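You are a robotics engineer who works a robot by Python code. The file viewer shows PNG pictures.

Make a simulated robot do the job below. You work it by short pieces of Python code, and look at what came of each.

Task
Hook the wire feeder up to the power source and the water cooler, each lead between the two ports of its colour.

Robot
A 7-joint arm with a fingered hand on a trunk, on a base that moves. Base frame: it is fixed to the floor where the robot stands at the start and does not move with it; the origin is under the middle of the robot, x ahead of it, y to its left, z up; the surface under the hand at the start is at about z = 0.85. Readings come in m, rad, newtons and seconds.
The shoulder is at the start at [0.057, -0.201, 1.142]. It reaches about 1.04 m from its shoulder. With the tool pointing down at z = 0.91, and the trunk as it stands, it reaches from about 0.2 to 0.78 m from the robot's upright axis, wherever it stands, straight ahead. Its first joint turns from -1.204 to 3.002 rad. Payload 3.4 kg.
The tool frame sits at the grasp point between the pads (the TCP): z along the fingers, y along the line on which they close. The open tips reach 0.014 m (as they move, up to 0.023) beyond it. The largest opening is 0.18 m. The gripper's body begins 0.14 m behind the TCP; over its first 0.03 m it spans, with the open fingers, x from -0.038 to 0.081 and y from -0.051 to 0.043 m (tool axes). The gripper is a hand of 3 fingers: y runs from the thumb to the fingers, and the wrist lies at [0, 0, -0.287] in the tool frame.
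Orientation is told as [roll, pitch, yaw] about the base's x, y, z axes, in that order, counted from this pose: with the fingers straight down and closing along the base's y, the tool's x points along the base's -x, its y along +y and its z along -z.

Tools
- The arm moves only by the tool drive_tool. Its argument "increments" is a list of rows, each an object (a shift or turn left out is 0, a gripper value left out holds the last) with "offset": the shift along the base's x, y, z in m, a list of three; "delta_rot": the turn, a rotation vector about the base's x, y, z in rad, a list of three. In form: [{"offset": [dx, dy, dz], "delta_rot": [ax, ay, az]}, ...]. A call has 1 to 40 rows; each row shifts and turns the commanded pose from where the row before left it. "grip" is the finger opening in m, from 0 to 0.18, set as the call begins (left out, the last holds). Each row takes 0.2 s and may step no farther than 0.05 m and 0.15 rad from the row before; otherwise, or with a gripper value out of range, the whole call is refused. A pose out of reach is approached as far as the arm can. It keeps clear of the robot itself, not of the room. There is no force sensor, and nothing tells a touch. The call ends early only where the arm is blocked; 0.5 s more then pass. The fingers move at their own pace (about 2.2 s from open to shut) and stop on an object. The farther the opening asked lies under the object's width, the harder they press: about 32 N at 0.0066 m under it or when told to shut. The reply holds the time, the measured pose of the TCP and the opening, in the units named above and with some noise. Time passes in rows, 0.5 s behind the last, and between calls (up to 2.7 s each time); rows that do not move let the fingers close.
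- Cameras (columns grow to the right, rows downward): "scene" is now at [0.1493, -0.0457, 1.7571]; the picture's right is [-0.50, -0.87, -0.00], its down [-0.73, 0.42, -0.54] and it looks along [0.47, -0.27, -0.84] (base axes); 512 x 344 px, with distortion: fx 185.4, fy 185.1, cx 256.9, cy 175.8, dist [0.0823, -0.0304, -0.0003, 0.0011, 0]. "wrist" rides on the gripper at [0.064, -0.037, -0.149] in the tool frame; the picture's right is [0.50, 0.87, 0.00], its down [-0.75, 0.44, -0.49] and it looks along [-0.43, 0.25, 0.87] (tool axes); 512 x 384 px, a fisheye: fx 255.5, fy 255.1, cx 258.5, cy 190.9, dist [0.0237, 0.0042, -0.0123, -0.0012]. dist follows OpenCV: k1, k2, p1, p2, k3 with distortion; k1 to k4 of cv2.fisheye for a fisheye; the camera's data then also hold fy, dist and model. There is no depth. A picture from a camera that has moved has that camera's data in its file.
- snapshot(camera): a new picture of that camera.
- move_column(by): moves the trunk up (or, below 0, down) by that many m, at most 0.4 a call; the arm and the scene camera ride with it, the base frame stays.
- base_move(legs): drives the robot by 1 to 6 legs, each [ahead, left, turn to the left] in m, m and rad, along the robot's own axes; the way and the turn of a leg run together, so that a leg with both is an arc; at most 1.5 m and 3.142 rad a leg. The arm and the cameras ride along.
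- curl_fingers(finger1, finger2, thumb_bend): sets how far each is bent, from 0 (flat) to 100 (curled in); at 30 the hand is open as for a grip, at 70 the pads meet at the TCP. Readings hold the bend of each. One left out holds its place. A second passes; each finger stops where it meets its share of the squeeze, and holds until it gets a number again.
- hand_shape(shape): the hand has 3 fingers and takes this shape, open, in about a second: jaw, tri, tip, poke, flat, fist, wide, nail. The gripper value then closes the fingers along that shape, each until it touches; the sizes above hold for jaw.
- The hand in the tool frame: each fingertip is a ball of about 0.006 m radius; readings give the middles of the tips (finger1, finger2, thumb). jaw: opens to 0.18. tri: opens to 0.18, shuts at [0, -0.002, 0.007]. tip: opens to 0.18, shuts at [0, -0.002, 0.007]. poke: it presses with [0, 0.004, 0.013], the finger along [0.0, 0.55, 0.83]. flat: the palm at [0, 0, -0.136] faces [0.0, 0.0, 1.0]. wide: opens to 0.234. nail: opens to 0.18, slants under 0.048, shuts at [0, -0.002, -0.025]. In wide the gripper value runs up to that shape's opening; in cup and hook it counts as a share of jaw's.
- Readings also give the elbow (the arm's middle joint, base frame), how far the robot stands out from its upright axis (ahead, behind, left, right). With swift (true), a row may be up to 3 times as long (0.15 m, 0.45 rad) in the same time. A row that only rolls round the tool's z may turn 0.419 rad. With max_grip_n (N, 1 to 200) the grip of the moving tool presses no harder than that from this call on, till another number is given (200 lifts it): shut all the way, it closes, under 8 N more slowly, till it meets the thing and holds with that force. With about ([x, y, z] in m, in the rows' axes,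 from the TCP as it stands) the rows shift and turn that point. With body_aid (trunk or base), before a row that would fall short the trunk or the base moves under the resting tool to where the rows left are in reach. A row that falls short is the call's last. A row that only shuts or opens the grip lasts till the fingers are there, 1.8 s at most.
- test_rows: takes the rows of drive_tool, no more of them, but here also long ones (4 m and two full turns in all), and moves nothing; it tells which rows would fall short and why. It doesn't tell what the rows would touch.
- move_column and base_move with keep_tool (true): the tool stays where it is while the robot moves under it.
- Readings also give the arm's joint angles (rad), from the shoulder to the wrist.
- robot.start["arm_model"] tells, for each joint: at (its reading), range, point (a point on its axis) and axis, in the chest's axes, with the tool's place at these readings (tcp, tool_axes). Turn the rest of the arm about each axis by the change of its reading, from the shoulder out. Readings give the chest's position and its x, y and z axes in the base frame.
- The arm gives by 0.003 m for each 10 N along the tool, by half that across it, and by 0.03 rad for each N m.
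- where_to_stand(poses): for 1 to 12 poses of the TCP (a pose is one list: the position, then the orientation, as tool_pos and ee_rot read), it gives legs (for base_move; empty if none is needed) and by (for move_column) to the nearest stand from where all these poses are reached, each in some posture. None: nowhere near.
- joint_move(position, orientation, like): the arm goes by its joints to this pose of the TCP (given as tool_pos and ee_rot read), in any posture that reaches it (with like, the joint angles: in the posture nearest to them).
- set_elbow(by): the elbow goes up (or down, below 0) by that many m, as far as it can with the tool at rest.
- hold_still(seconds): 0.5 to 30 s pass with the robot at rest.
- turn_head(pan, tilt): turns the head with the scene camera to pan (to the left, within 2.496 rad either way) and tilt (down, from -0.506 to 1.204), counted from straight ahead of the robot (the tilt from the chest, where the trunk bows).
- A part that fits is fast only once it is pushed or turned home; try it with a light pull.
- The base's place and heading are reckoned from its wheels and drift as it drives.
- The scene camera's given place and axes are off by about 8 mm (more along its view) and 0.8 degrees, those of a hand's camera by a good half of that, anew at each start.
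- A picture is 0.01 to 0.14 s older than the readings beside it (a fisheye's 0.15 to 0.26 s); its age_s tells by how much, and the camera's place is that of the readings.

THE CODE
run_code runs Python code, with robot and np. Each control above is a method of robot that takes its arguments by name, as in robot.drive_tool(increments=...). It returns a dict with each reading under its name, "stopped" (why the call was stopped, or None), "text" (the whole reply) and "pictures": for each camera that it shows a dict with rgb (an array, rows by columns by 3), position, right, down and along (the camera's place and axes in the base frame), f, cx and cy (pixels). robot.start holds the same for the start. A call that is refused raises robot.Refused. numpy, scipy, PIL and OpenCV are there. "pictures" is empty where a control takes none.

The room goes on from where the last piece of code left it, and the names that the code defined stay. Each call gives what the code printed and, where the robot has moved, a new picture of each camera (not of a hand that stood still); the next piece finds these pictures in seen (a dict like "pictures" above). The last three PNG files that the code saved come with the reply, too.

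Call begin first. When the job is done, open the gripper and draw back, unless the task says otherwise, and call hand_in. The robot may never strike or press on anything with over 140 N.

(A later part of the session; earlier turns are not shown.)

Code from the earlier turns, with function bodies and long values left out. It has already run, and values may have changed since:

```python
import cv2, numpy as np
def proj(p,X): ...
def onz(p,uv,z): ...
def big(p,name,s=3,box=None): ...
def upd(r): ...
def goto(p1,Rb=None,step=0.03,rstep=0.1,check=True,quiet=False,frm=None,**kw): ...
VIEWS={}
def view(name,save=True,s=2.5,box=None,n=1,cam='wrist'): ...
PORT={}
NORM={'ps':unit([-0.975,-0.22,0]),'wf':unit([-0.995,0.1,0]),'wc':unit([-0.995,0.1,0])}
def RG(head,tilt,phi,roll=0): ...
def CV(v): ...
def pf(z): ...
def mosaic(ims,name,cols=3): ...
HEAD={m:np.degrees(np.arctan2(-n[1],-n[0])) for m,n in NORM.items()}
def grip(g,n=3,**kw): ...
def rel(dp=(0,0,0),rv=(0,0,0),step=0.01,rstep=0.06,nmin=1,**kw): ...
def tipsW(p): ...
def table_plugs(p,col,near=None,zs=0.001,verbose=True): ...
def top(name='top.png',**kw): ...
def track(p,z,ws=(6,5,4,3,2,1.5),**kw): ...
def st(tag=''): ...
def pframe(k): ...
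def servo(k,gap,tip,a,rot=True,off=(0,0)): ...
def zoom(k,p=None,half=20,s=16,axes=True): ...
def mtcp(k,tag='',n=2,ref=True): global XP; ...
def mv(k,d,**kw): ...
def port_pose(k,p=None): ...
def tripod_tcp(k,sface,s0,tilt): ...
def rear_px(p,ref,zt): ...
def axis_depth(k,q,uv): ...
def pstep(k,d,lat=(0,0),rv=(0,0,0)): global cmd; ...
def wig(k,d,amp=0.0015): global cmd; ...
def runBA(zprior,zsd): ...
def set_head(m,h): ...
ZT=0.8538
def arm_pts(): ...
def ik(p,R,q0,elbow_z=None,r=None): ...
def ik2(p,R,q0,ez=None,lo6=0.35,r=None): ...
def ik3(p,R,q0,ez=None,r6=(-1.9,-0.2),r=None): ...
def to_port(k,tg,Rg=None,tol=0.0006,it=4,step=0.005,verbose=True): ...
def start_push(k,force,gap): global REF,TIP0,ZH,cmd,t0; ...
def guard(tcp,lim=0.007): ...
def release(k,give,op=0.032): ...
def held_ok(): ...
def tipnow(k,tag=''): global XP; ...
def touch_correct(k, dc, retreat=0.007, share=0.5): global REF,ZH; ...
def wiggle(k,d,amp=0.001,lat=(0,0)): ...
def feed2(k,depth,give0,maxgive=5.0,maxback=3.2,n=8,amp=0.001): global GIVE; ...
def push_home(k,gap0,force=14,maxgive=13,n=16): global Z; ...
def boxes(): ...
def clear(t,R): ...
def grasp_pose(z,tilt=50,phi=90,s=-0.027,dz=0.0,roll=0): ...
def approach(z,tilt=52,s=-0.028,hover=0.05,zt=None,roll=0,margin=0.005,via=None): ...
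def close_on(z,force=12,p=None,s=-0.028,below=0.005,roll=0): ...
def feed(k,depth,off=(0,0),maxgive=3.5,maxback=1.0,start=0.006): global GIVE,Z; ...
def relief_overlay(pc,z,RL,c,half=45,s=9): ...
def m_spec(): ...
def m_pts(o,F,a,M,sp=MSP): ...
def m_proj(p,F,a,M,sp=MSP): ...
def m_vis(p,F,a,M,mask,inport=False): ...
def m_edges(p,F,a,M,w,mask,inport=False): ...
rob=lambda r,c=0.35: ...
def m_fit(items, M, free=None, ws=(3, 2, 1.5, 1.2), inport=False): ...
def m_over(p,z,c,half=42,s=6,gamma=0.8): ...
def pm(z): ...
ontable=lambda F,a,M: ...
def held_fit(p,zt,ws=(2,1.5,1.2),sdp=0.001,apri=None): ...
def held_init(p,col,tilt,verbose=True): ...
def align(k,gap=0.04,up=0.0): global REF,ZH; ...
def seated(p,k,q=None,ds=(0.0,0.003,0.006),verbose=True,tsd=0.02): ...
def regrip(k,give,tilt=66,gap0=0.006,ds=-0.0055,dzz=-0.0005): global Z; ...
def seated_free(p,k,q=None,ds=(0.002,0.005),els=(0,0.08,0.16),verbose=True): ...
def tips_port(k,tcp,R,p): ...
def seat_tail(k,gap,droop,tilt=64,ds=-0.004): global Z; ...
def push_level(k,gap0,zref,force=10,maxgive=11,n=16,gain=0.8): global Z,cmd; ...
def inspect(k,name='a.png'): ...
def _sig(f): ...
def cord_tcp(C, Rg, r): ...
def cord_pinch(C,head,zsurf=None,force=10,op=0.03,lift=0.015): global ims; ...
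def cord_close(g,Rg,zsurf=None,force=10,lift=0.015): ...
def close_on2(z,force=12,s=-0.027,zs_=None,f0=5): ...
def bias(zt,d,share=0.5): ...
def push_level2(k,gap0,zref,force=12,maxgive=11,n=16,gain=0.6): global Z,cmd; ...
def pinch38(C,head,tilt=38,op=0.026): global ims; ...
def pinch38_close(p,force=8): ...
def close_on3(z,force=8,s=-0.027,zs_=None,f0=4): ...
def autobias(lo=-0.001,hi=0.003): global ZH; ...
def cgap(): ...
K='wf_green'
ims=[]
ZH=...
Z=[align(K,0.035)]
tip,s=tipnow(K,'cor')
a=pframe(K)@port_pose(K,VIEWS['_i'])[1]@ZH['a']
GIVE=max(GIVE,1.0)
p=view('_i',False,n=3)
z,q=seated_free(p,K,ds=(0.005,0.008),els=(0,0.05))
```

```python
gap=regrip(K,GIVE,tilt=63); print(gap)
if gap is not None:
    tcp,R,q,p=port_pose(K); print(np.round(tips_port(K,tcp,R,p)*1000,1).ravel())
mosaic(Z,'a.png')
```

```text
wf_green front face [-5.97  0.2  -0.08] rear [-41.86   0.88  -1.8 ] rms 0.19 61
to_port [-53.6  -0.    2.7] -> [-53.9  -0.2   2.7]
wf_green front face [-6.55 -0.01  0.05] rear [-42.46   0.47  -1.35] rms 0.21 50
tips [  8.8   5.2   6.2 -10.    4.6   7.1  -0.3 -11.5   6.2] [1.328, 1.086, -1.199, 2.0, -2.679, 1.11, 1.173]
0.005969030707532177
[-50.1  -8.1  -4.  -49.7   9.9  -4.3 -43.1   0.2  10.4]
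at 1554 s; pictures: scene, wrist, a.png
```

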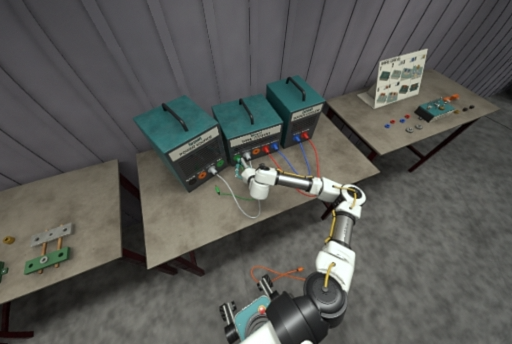

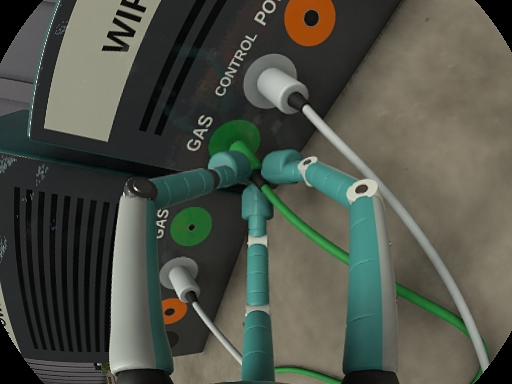

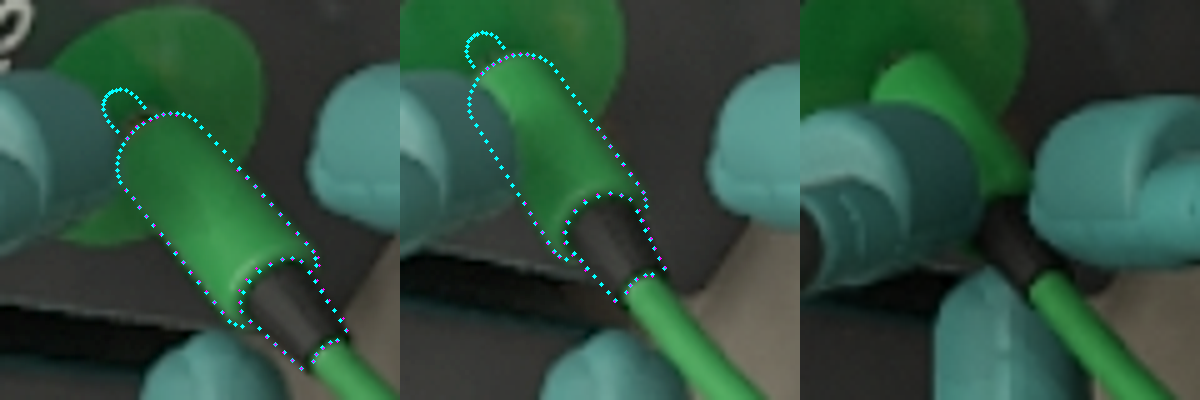

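```python
give,gap=push_level2(K,0.0062,0.0038)
Zp=list(Z)
if gap<1.0:
    release(K,give,op=0.03); inspect(K,'b.png')
mosaic(Zp,'a.png',4)
```

```text
cmd   0.0 tcp [-54.4  -0.1   3.3] give  -0.0 gap  6.20 side -0.0 | tips [  8   4   6  -8   5   7   0 -10   5]
        tips in port [-50.6  -8.   -3.7 -51.    7.6  -4.4 -45.7   0.2   9.8] err [-0.2 -0.9]
cmd   2.0 tcp [-53.9   0.3   3.9] give   1.5 gap  6.37 side  0.2 | tips [ 8  4  6 -8  5  7  0 -8  4]
        tips in port [-50.1  -7.6  -3.  -50.5   8.   -3.8 -46.6   0.1   9.1] err [ 0.2 -1. ]
cmd   4.0 tcp [-53.5   0.4   4.5] give   3.1 gap  6.01 side  0.5 | tips [ 8  6  7 -8  6  7  0 -8  4]
        tips in port [-50.1  -7.1  -4.4 -50.1   8.5  -3.6 -46.2   0.2   9.7] err [ 0.7 -0.9]
cmd   6.0 tcp [-52.2   0.1   5.9] give   3.7 gap  4.14 side  0.7 | tips [ 8  6  7 -8  6  7  0 -7  5]
        tips in port [-48.8  -7.3  -3.  -48.7   8.3  -2.2 -44.9   0.3   9.8] err [ 0.5 -0.2]
cmd   8.0 tcp [-51.1  -0.2   5.8] give   4.7 gap  4.09 side  0.1 | tips [ 8  6  7 -8  7  7 -1 -6  4]
        tips in port [-47.7  -8.2  -3.2 -48.    8.   -3.5 -45.    0.7   9. ] err [-0.1 -1. ]
cmd  10.0 tcp [-49.9   0.2   6.7] give   5.5 gap  2.99 side  0.5 | tips [ 8  8  7 -8  8  8 -1 -6  4]
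        tips in port [-47.4  -8.   -3.4 -47.    8.7  -4.3 -43.8   1.1   9.8] err [ 0.4 -0.8]
cmd  12.0 tcp [-49.3   0.4   6.7] give   6.9 gap  2.63 side  0.7 | tips [ 8  8  7 -8  8  8 -1 -6  4]
        tips in port [-46.8  -7.8  -3.3 -46.4   8.9  -4.2 -43.2   1.3   9.9] err [ 0.5 -0.7]
cmd  14.0 tcp [-45.5  -0.    7. ] give   5.1 gap -1.76 side  0.5 | tips [ 8  7  7 -7  7  7  0 -5  5]
        tips in port [-42.5  -8.2  -2.4 -42.7   7.3  -2.6 -39.4   0.1   9. ] err [-0.4 -0.6]
cmd  16.0 tcp [-44.8  -0.    6.9] give   6.4 gap -2.27 side  0.3 | tips [ 8  8  7 -8  8  7  0 -4  3]
        tips in port [-42.1  -7.6  -3.3 -42.5   8.2  -3.8 -40.5  -0.1   9.6] err [ 0.3 -0.8]
cmd  18.0 tcp [-44.6   0.1   7.3] give   8.2 gap -2.26 side  0.6 | tips [ 8  8  7 -8  8  7  0 -4  3]
        tips in port [-41.9  -7.4  -2.9 -42.3   8.4  -3.4 -40.3   0.   10. ] err [ 0.5 -0.4]
wf_green front face [ 0.08 -0.05  0.02] rear [-35.86  -0.    -0.57] rms 0.2 69
at 1575 s; pictures: scene, wrist, b.png, a.png
```

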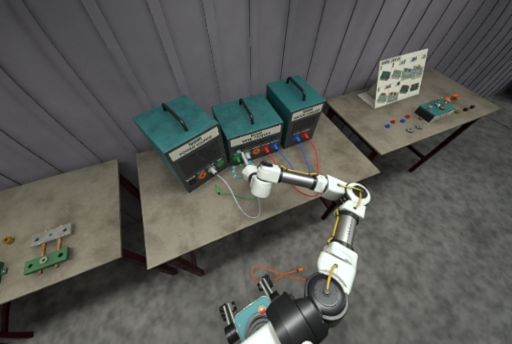

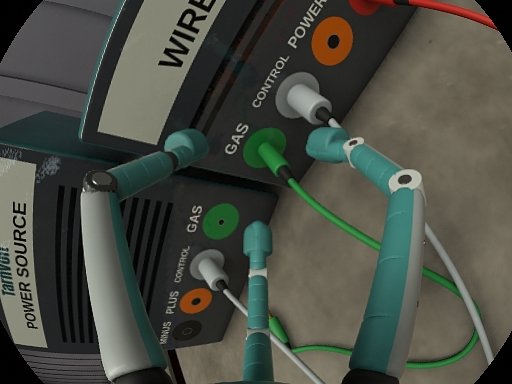

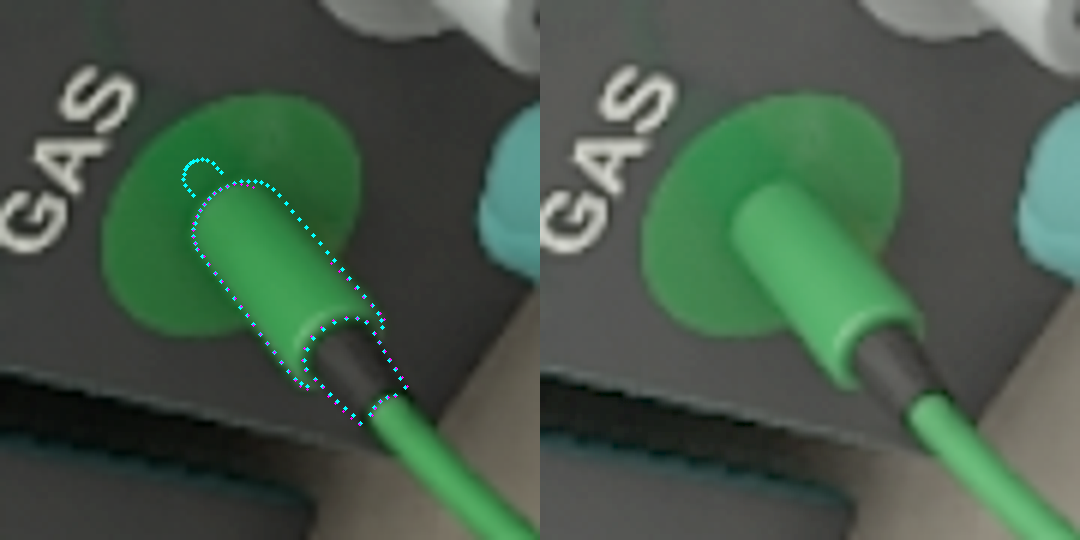

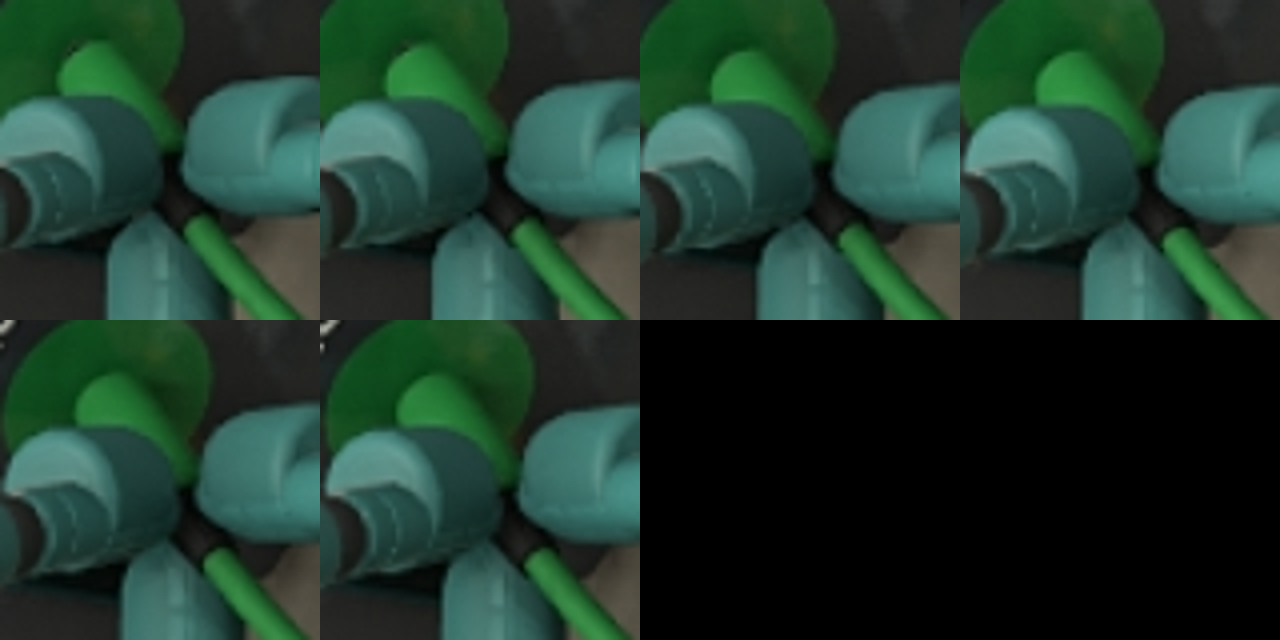

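```python
goto([0.49,-0.16,0.97],RG(8,40,90),step=0.02,rstep=0.07); upd(robot.hold_still(seconds=1))
p=view('g6',True,n=3); zs=table_plugs(p,'green',zs=0.0003); top('top.png')
```

```text
at [ 0.4884 -0.1588  0.9689] err mm [-1.6  1.2 -1.1] rot err [-0.001  0.001 -0.   ] q [1.553, 0.981, -1.157, 2.108, -2.059, 1.454, 0.927]
green F=[ 0.5802 -0.11    0.8616] head=-2.3 elev=-3.1 D=[ 7.9  35.94  3.02 16.32] rms=0.24 n=62 sd=[0.25 0.17 0.3 ],[0.6 0.9]
at 1579 s; pictures: scene, wrist, g6.png, top.png
```

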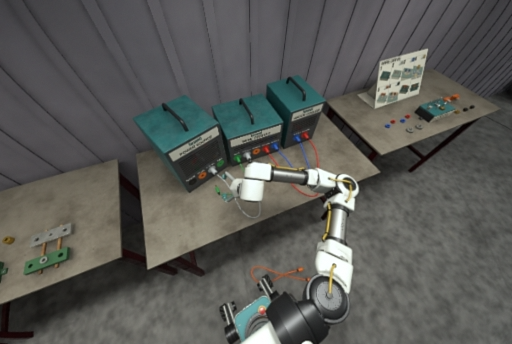

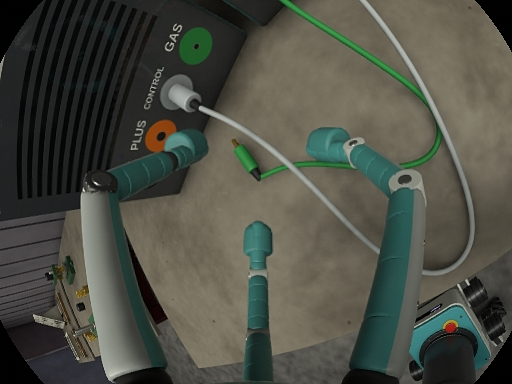

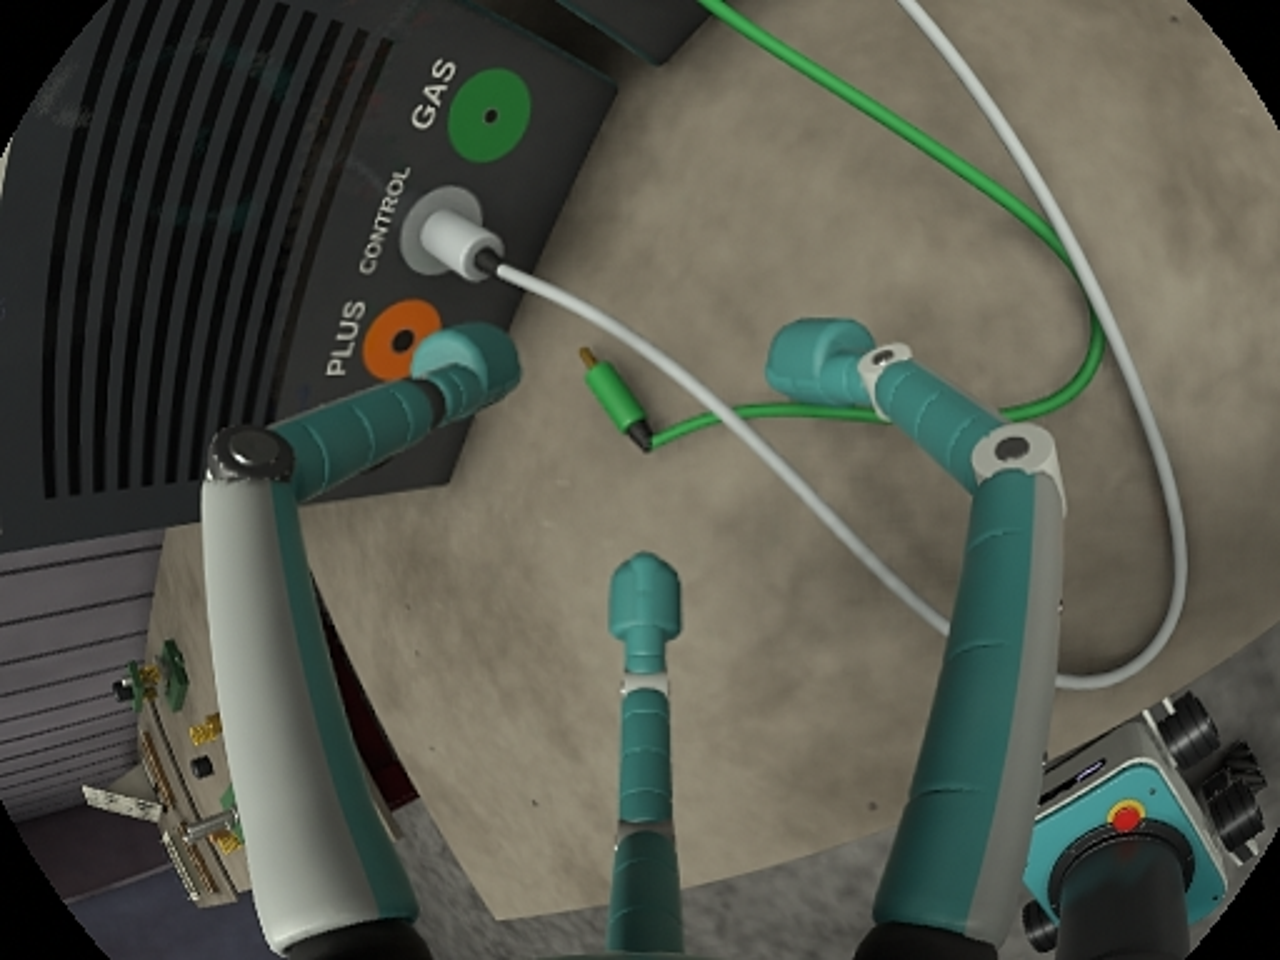

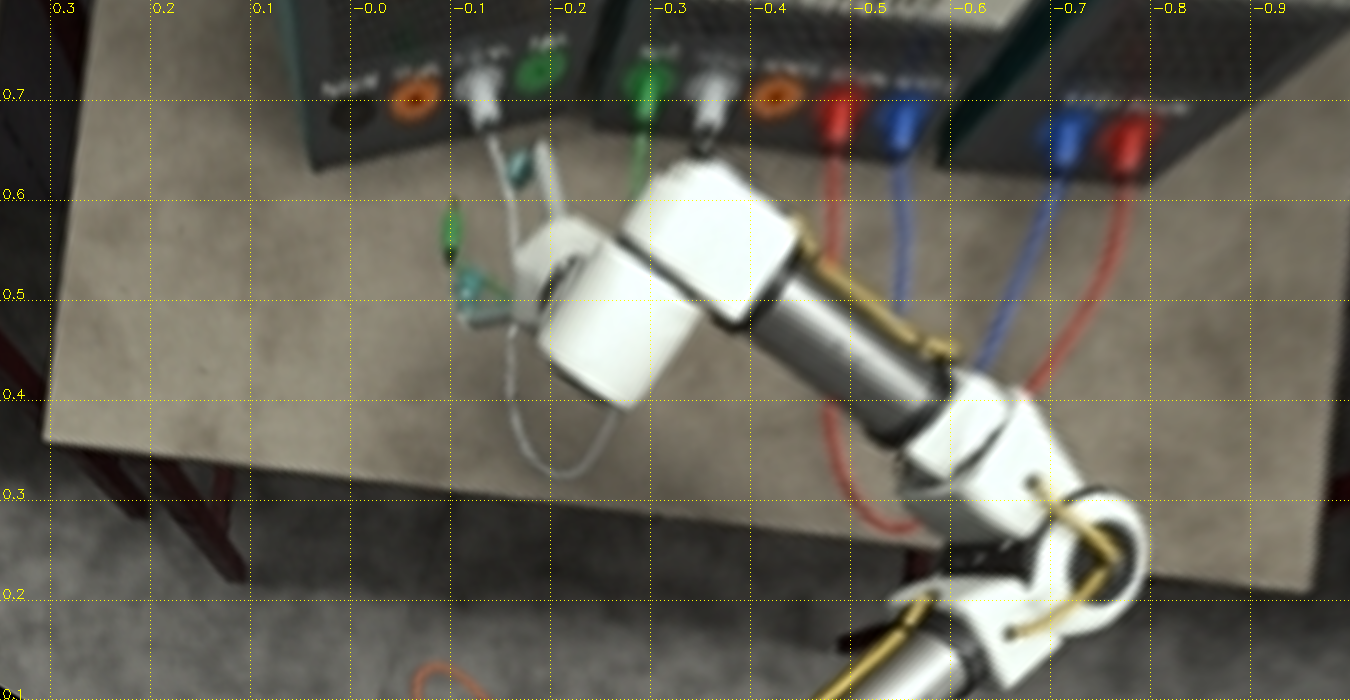

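```python
pc=CV(VIEWS['g6'])
for uv in [(652,443),(700,422),(750,412),(800,411),(880,415),(1010,415),(1060,403),(1090,365),(1100,330)]:
    print(uv,np.round(onz(pc,np.array(uv)/2.5-0.3,ZT+0.003),3))
# white cord height by two views
pa=CV(VIEWS['g5']); 
def cord_px(img,pts): return np.array(pts)/2.5-0.3
A=cord_px(None,[(455,432),(530,482),(610,545),(690,618),(760,685),(830,742),(905,785)])
Bp=cord_px(None,[(502,270),(560,297),(620,332),(680,377),(740,428),(800,488),(870,560),(945,632)])
from scipy.interpolate import interp1d
Ad=interp1d(np.arange(len(A)),A,axis=0,kind='cubic')(np.linspace(0,len(A)-1,300))
for uv in Bp:
    best=None
    for h in np.arange(0.002,0.08,0.001):
        X=onz(pc,uv,ZT+h); d=np.linalg.norm(Ad-proj(pa,X),axis=1).min()
        if best is None or d<best[0]: best=(d,X,h)
    print('white',np.round(best[1],3),round(best[2],3),round(best[0],2))
```

```text
(652, 443) [ 0.535 -0.106  0.857]
(700, 422) [ 0.524 -0.132  0.857]
(750, 412) [ 0.51  -0.153  0.857]
(800, 411) [ 0.494 -0.171  0.857]
(880, 415) [ 0.469 -0.195  0.857]
(1010, 415) [ 0.433 -0.233  0.857]
(1060, 403) [ 0.423 -0.251  0.857]
(1090, 365) [ 0.425 -0.27   0.857]
(1100, 330) [ 0.432 -0.282  0.857]
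white [ 0.626 -0.131  0.911] 0.057 15.66
white [ 0.577 -0.151  0.926] 0.072 0.2
white [ 0.548 -0.159  0.922] 0.068 0.11
white [ 0.52  -0.162  0.915] 0.061 0.27
white [ 0.492 -0.165  0.91 ] 0.056 0.34
white [ 0.463 -0.165  0.905] 0.051 0.25
white [ 0.428 -0.166  0.901] 0.047 0.25
white [ 0.389 -0.166  0.886] 0.032 0.32
at 1579 s; pictures: none, as the robot has not moved
```

```python
p=pinch38((0.477,-0.188),44); mosaic(ims,'a.png'); big(p,'h.png',2)
```

```text
[ 0.4773 -0.1877  0.8673] (np.float64(0.028), ('table', 5))
hover tcp [ 0.4757 -0.1849  0.882 ] tips [ 17.2  10.5   7.  -16.2  10.    6.4   0.  -18.6   7.8] tipz [0.87   0.8707 0.8872] op 0.0252
at 1587 s; pictures: scene, wrist, a.png, h.png
```

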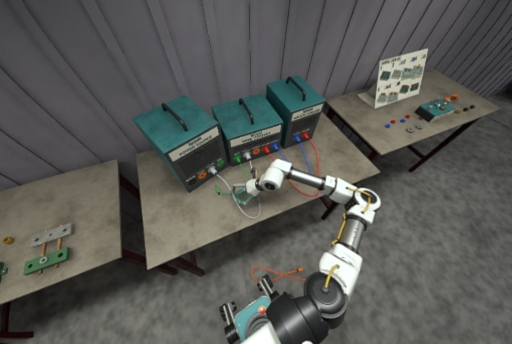

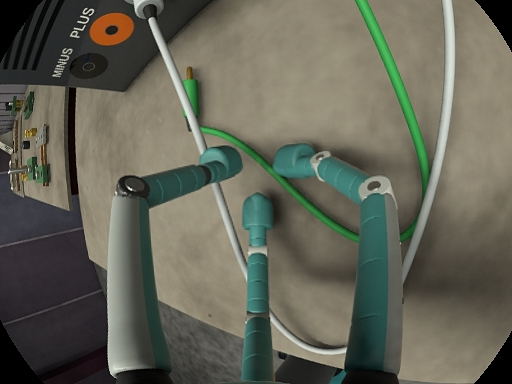

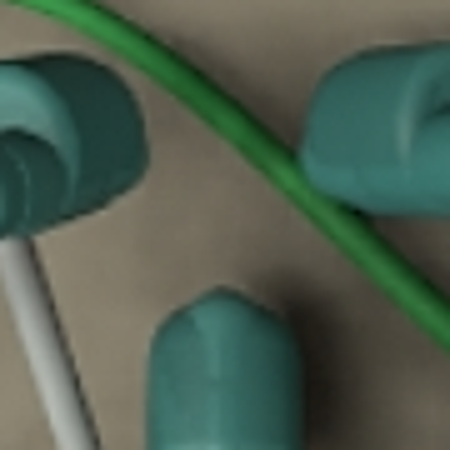

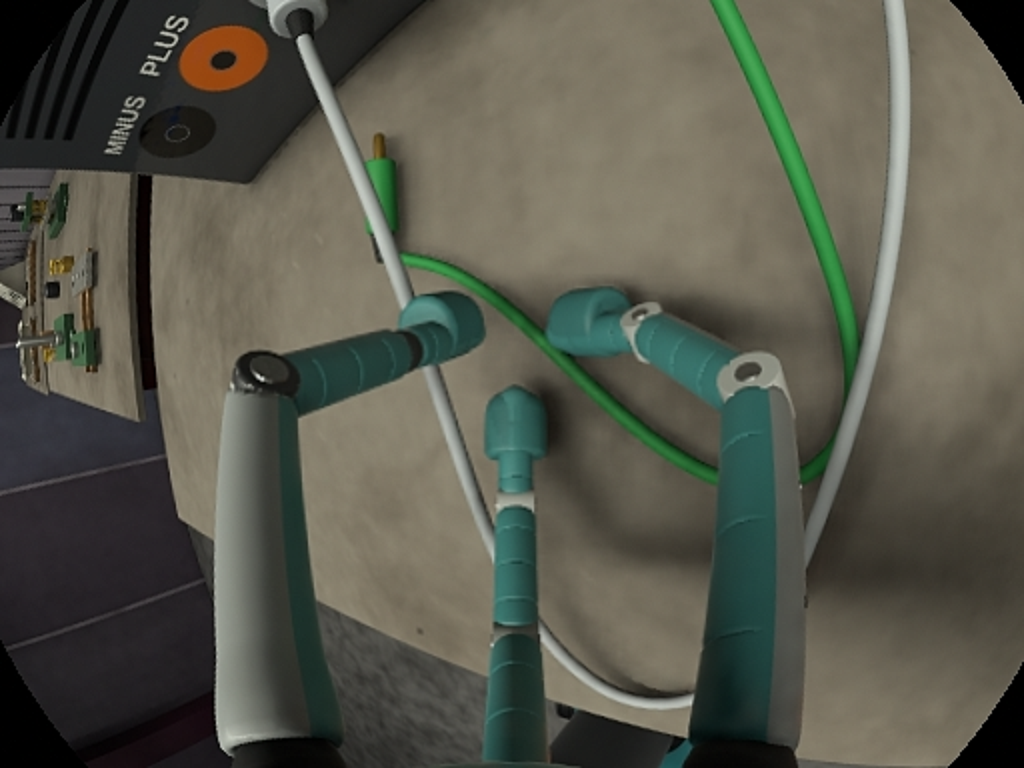

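```python
rel([0.0025,-0.003,0]); p=view('_s',False)
tz=tipsW(p)[:2,2]; rel([0,0,ZT+0.0050-tz.min()],step=0.003); st('low')
grip(0.012,max_grip_n=8); p=st('part')
tz=tipsW(p)[:2,2]; rel([0,0,ZT+0.0035-tz.min()],step=0.003)
grip(0.0,n=1,max_grip_n=8); p=st('shut')
rel([0.0,-0.003,0.006],step=0.004); st('lift')
rel([0.012,-0.03,0],rv=[0,0,-0.3],step=0.004,rstep=0.03); p=st('s1'); big(p,'h.png',1.5)
rel([0.004,-0.025,0],rv=[0,0,-0.3],step=0.004,rstep=0.03); p=st('s2'); big(p,'h2.png',1.5)
mosaic(ims,'a.png',4)
```

```text
low tcp [ 0.4782 -0.1883  0.8708] tips [ 17.2  10.5   7.  -16.2  10.    6.4   0.  -18.6   7.8] tipz [0.8588 0.8595 0.876 ] op 0.0252
part tcp [ 0.4782 -0.1884  0.8708] tips [ 10.5   5.6   7.1 -11.    5.6   7.1  -0.1 -11.9   7.5] tipz [0.8618 0.8617 0.8722] op 0.0115
shut tcp [ 0.4778 -0.1878  0.8678] tips [ 6.9  2.5  8.8 -6.2  3.2  9.3  0.6 -2.6  9.1] tipz [0.8593 0.8585 0.8622] op 0.0002
lift tcp [ 0.4781 -0.1909  0.8737] tips [ 7.   3.4  8.7 -5.8  2.9 10.7  0.  -2.6  8.2] tipz [0.8648 0.8635 0.8688] op 0.0002
s1 tcp [ 0.4898 -0.2212  0.872 ] tips [ 6.4  2.7  9.  -5.8  2.9 10.7  0.  -2.6  8.2] tipz [0.8632 0.8618 0.8671] op 0.0002
s2 tcp [ 0.4962 -0.2462  0.8727] tips [ 6.4  2.7  9.  -5.8  2.9 10.7  0.  -2.6  8.2] tipz [0.864  0.8625 0.8679] op 0.0002
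at 1602 s; pictures: scene, wrist, h.png, h2.png, a.png
```

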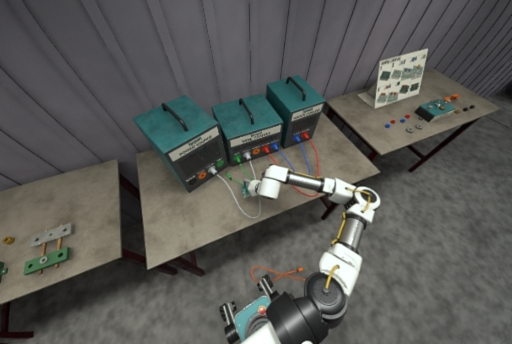

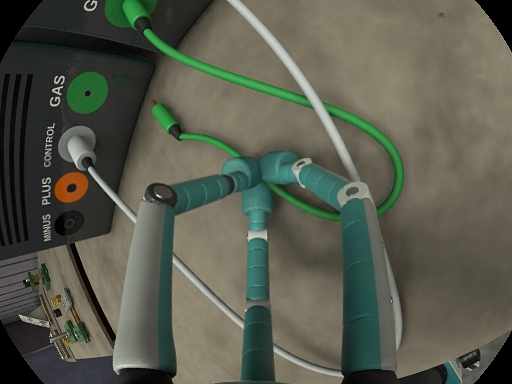

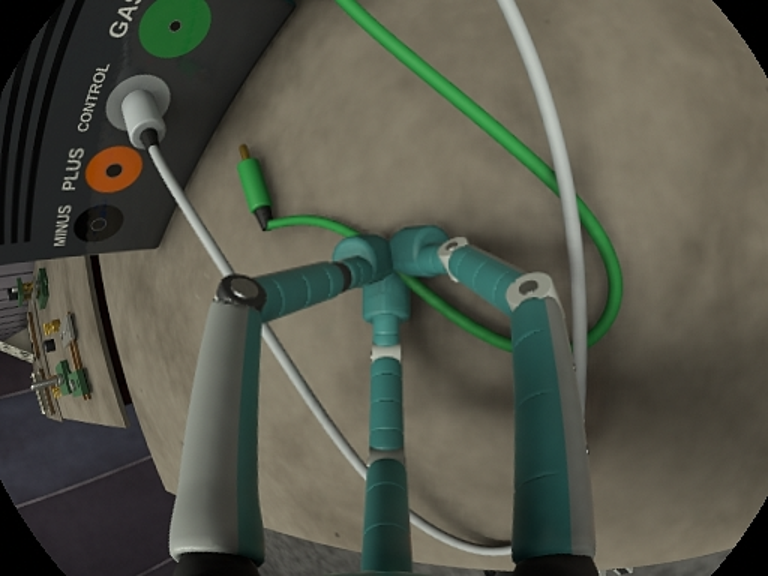

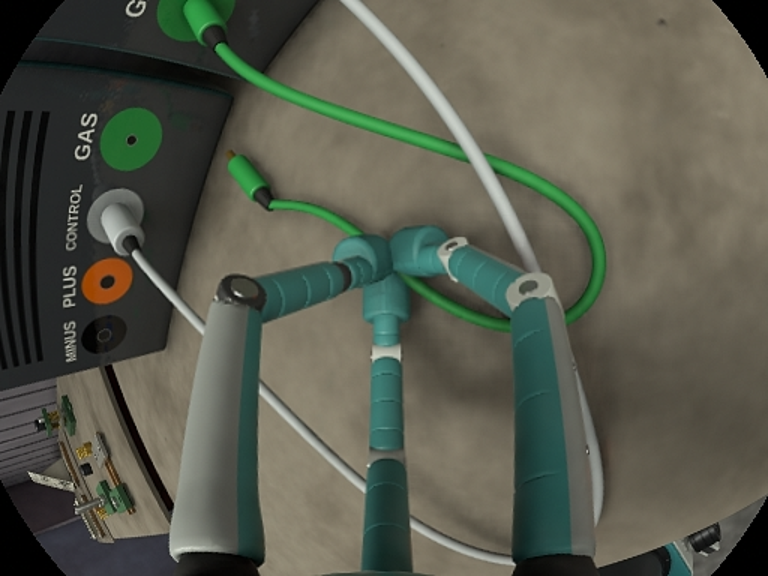

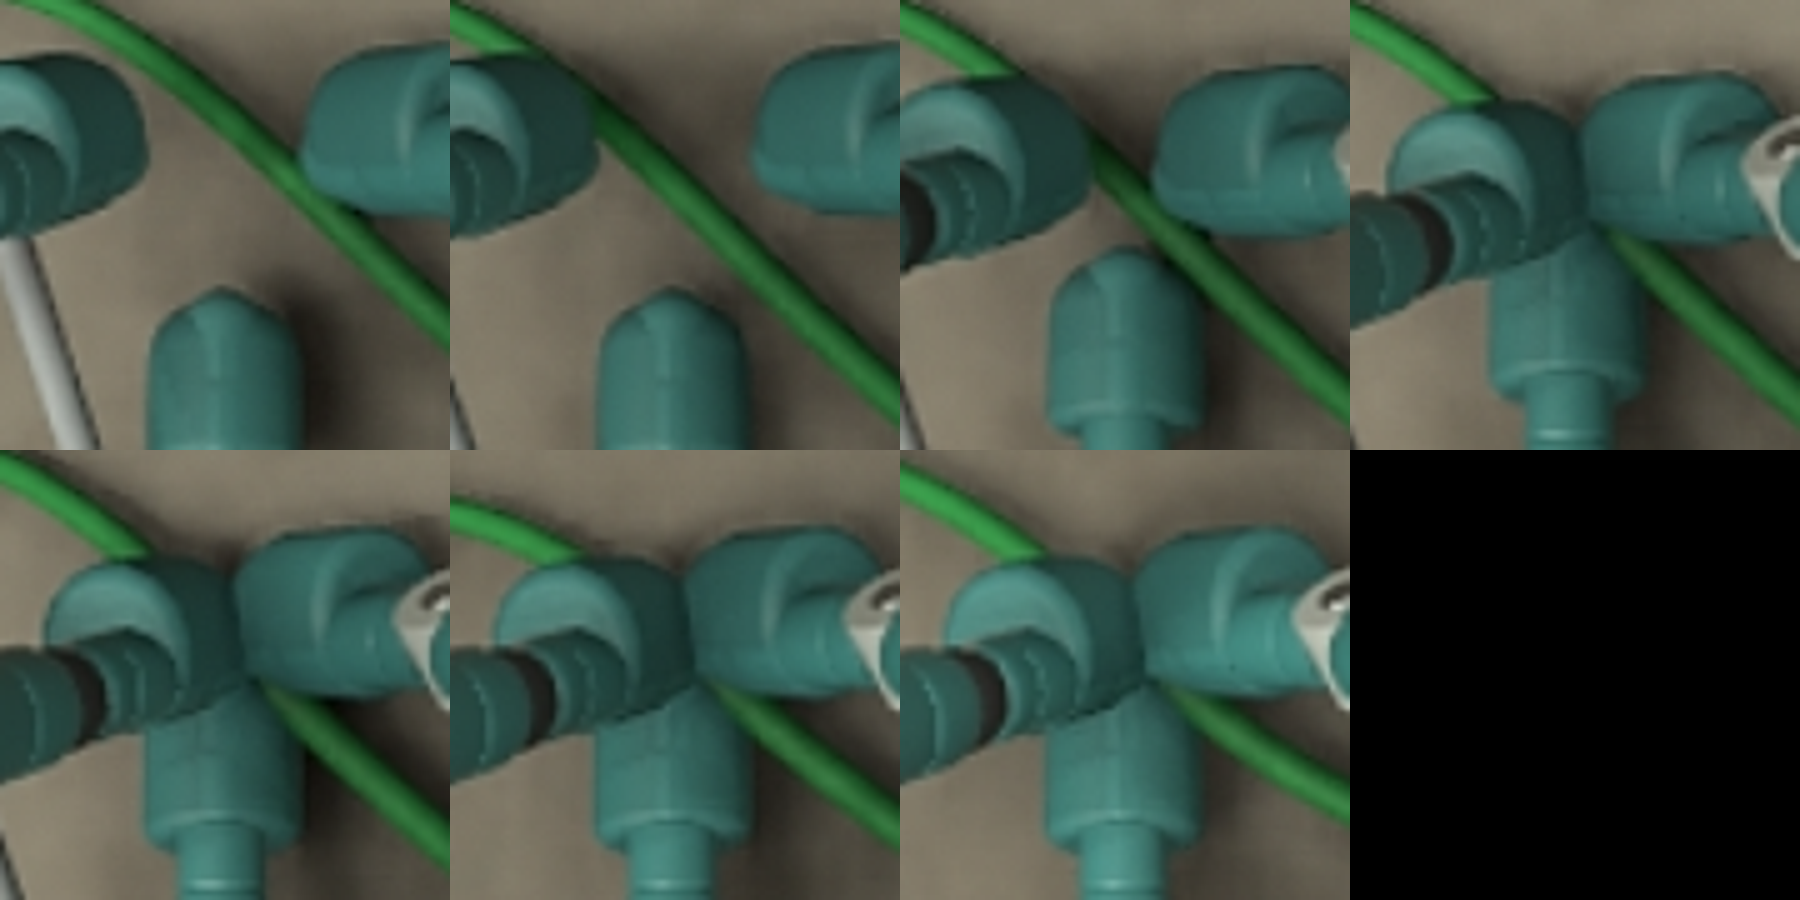

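```python
rel([-0.022,-0.03,-0.002],rv=[0,0,-0.05],step=0.004); rel([0,0,-0.002]); p=st('s3'); big(p,'h.png',1.5)
grip(0.010,max_grip_n=8); grip(0.010,n=6); rel([0,0,0.05],step=0.005); grip(0.05)
goto([0.52,-0.225,0.94],RG(5,45,90),step=0.015,rstep=0.06); upd(robot.hold_still(seconds=1.5))
p=view('g7',True,n=3); zs=table_plugs(p,'green',zs=0.0003)
```

```text
s3 tcp [ 0.4736 -0.2762  0.8681] tips [ 6.4  2.7  9.  -5.8  2.9 10.7  0.  -2.6  8.2] tipz [0.8594 0.8579 0.8633] op 0.0002
at [ 0.5184 -0.2236  0.9416] err mm [-1.6  1.4  1.6] rot err [-0.004  0.004 -0.01 ] q [1.436, 1.117, -1.145, 2.089, -2.175, 1.285, 0.887]
at 1615 s; pictures: scene, wrist, h.png, g7.png
```

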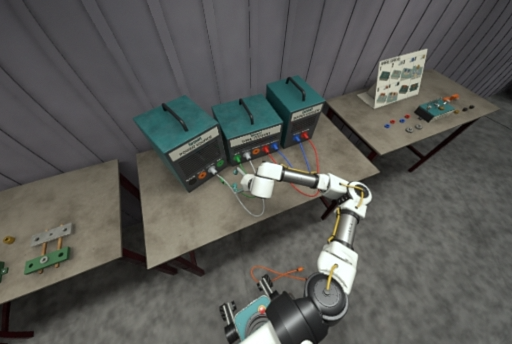

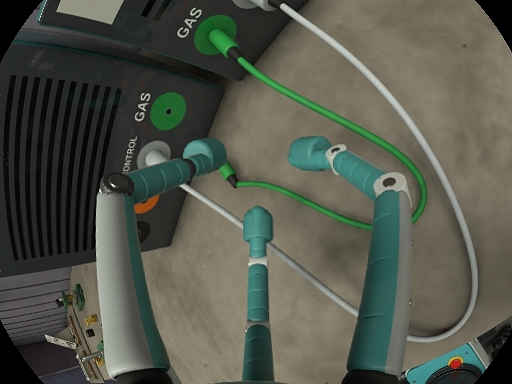

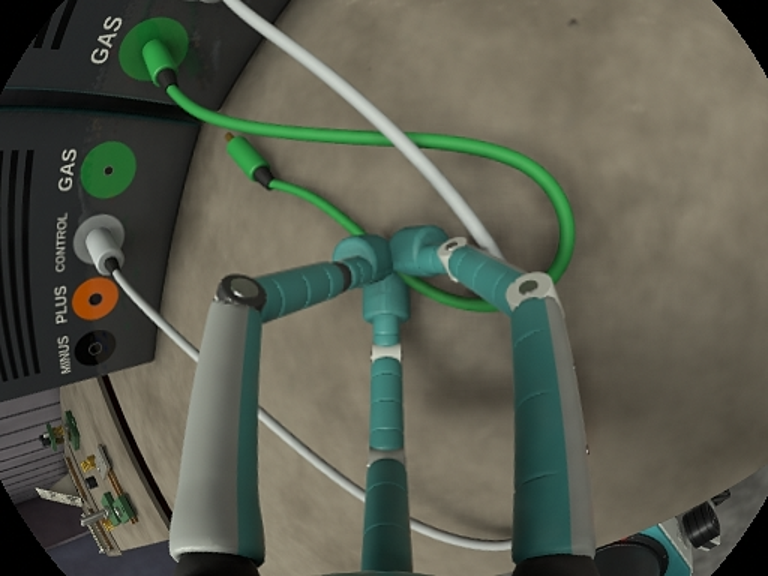

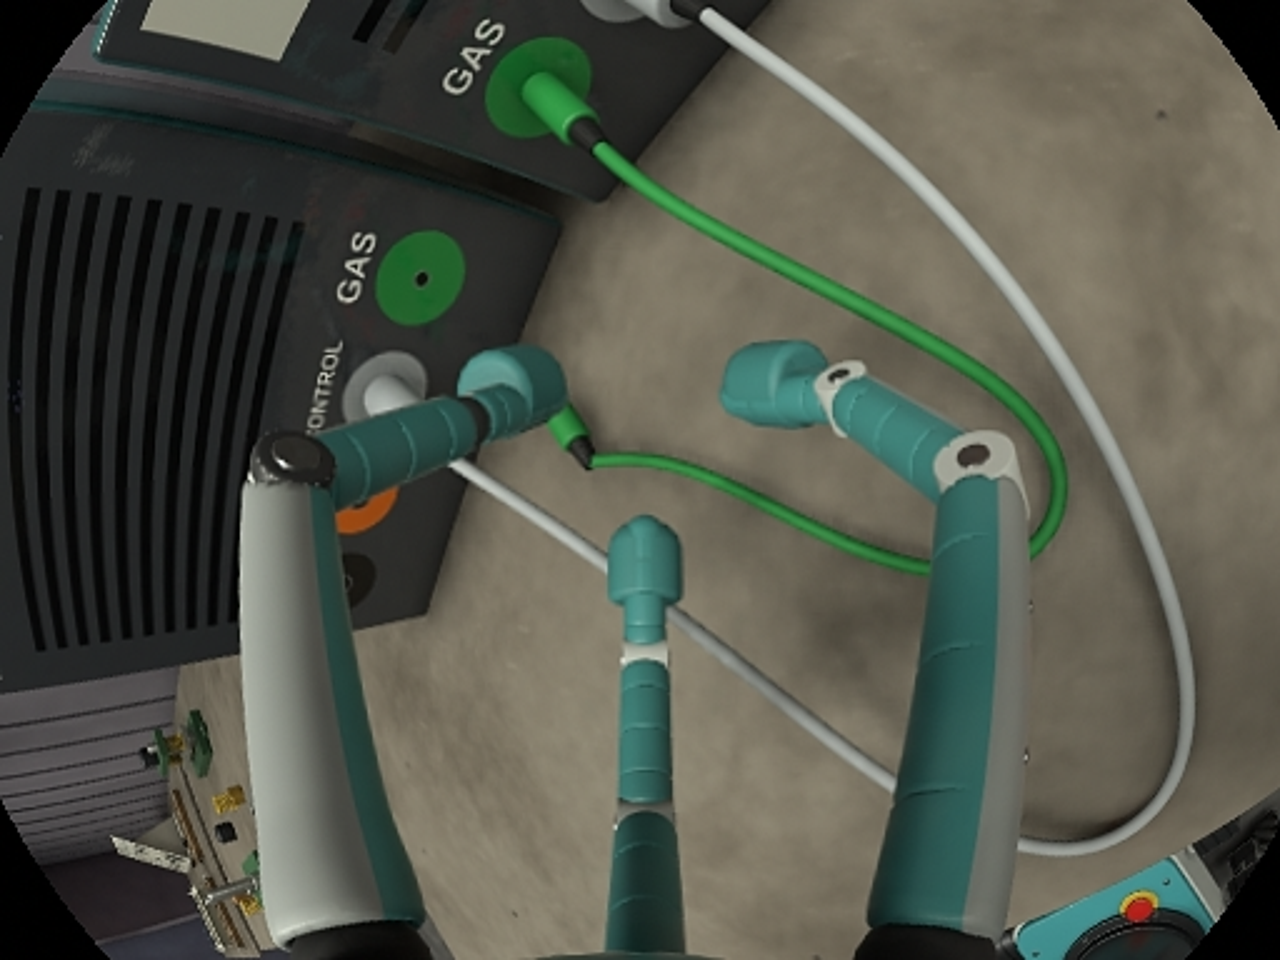

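```python
grip(0.08); goto([0.535,-0.195,0.955],RG(8,38,90),step=0.015,rstep=0.06)
p=view('g8',True,n=3); zs=table_plugs(p,'green',zs=0.0003); top('top.png')
```

```text
at [ 0.5357 -0.1937  0.9559] err mm [0.7 1.3 0.9] rot err [-0.    -0.007  0.001] q [1.497, 0.995, -1.138, 1.941, -2.042, 1.372, 0.757]
green F=[ 0.6319 -0.1585  0.8616] head=-3.5 elev=-2.2 D=[ 7.9  35.94  3.02 16.32] rms=0.22 n=60 sd=[0.24 0.16 0.3 ],[0.5 0.7]
at 1619 s; pictures: scene, wrist, g8.png, top.png
```

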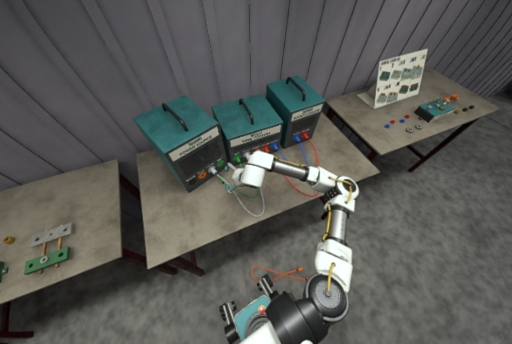

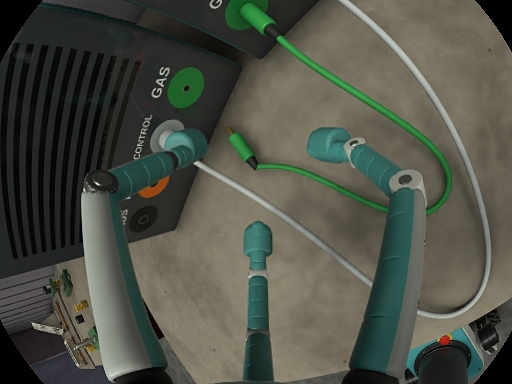

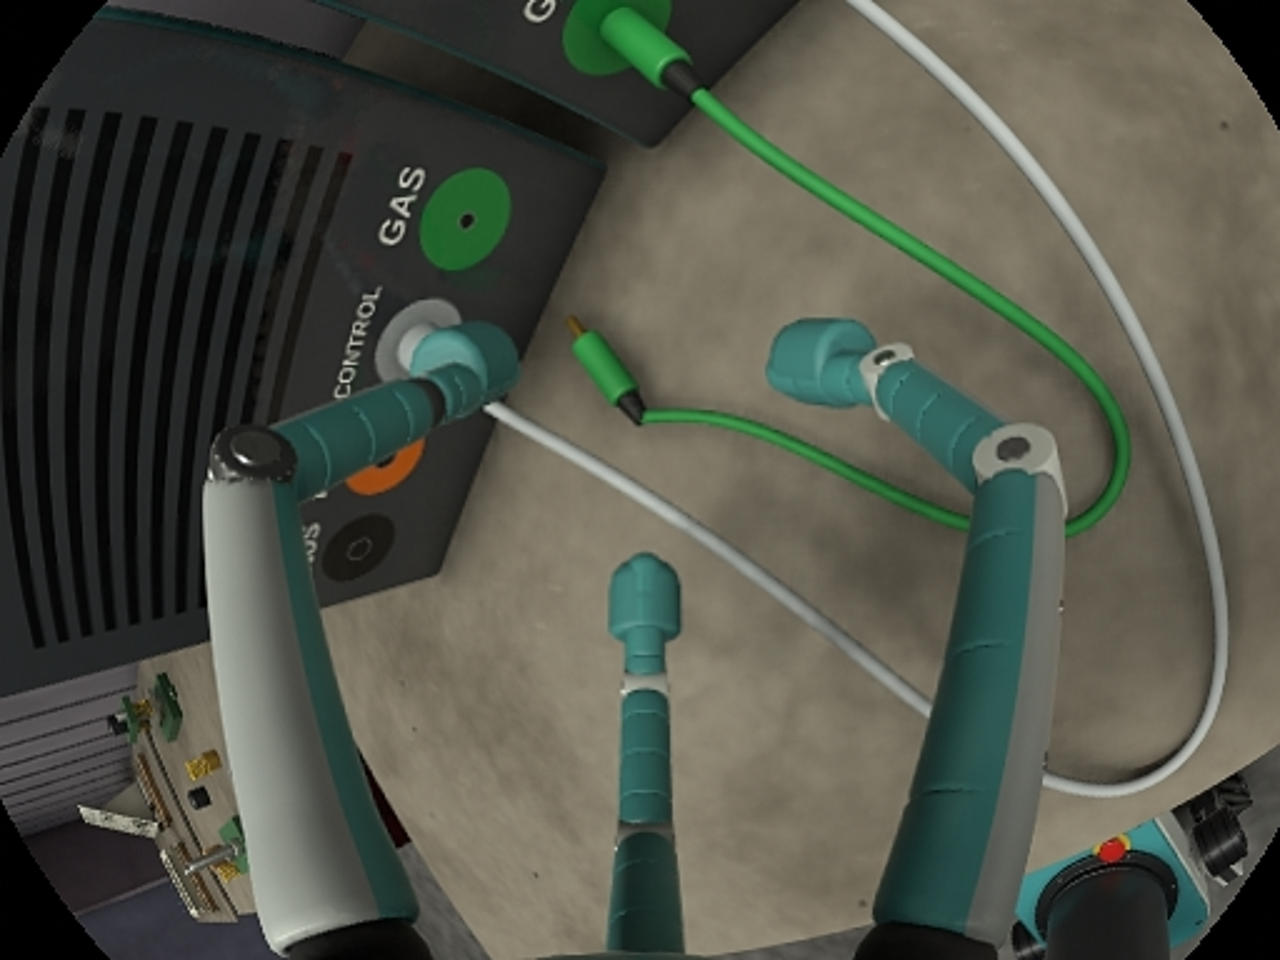

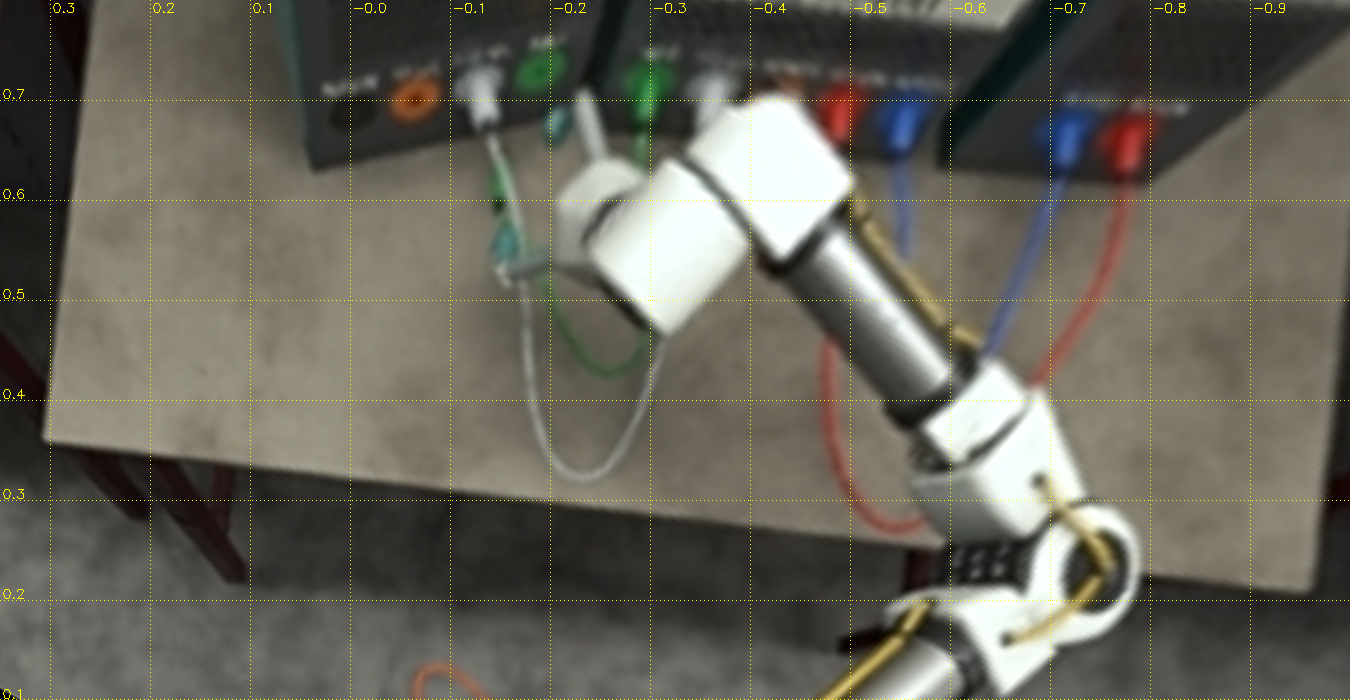

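```python
K='ps_green'; z=zs[0]; zf=(ZT,0.0003,0.02)
g,Rg=grasp_pose(z,53,90,-0.0275); print(g,clear(g,Rg),clear(g+[0,0,0.017],Rg))
grip((2*(z['D'][0]+0.006)+0.005)/0.866-0.012,max_grip_n=8)
goto(g+[-0.015,-0.072,0.07],Rg,step=0.015,rstep=0.06,quiet=True)
goto(g+[-0.012,-0.072,0.018],Rg,step=0.008,quiet=True); p=view('h',False); big(p,'h0.png',1.5)
goto(g+[-0.004,-0.03,0.017],Rg,step=0.006,quiet=True); p=view('h',False); big(p,'h1.png',1.5)
z=track(p,z,zfix=zf); print(pf(z))
```

```text
[ 0.6042 -0.1568  0.874 ] (np.float64(0.018), ('table', 5)) (np.float64(0.035), ('table', 5))
F=[ 0.63   -0.1603  0.8616] head=-5.6 elev=0.3 D=[ 7.9  35.94  3.02 16.32] rms=0.31 n=28 sd=[0.34 0.2  0.3 ],[1.1 1.1]
at 1627 s; pictures: scene, wrist, h0.png, h1.png
```

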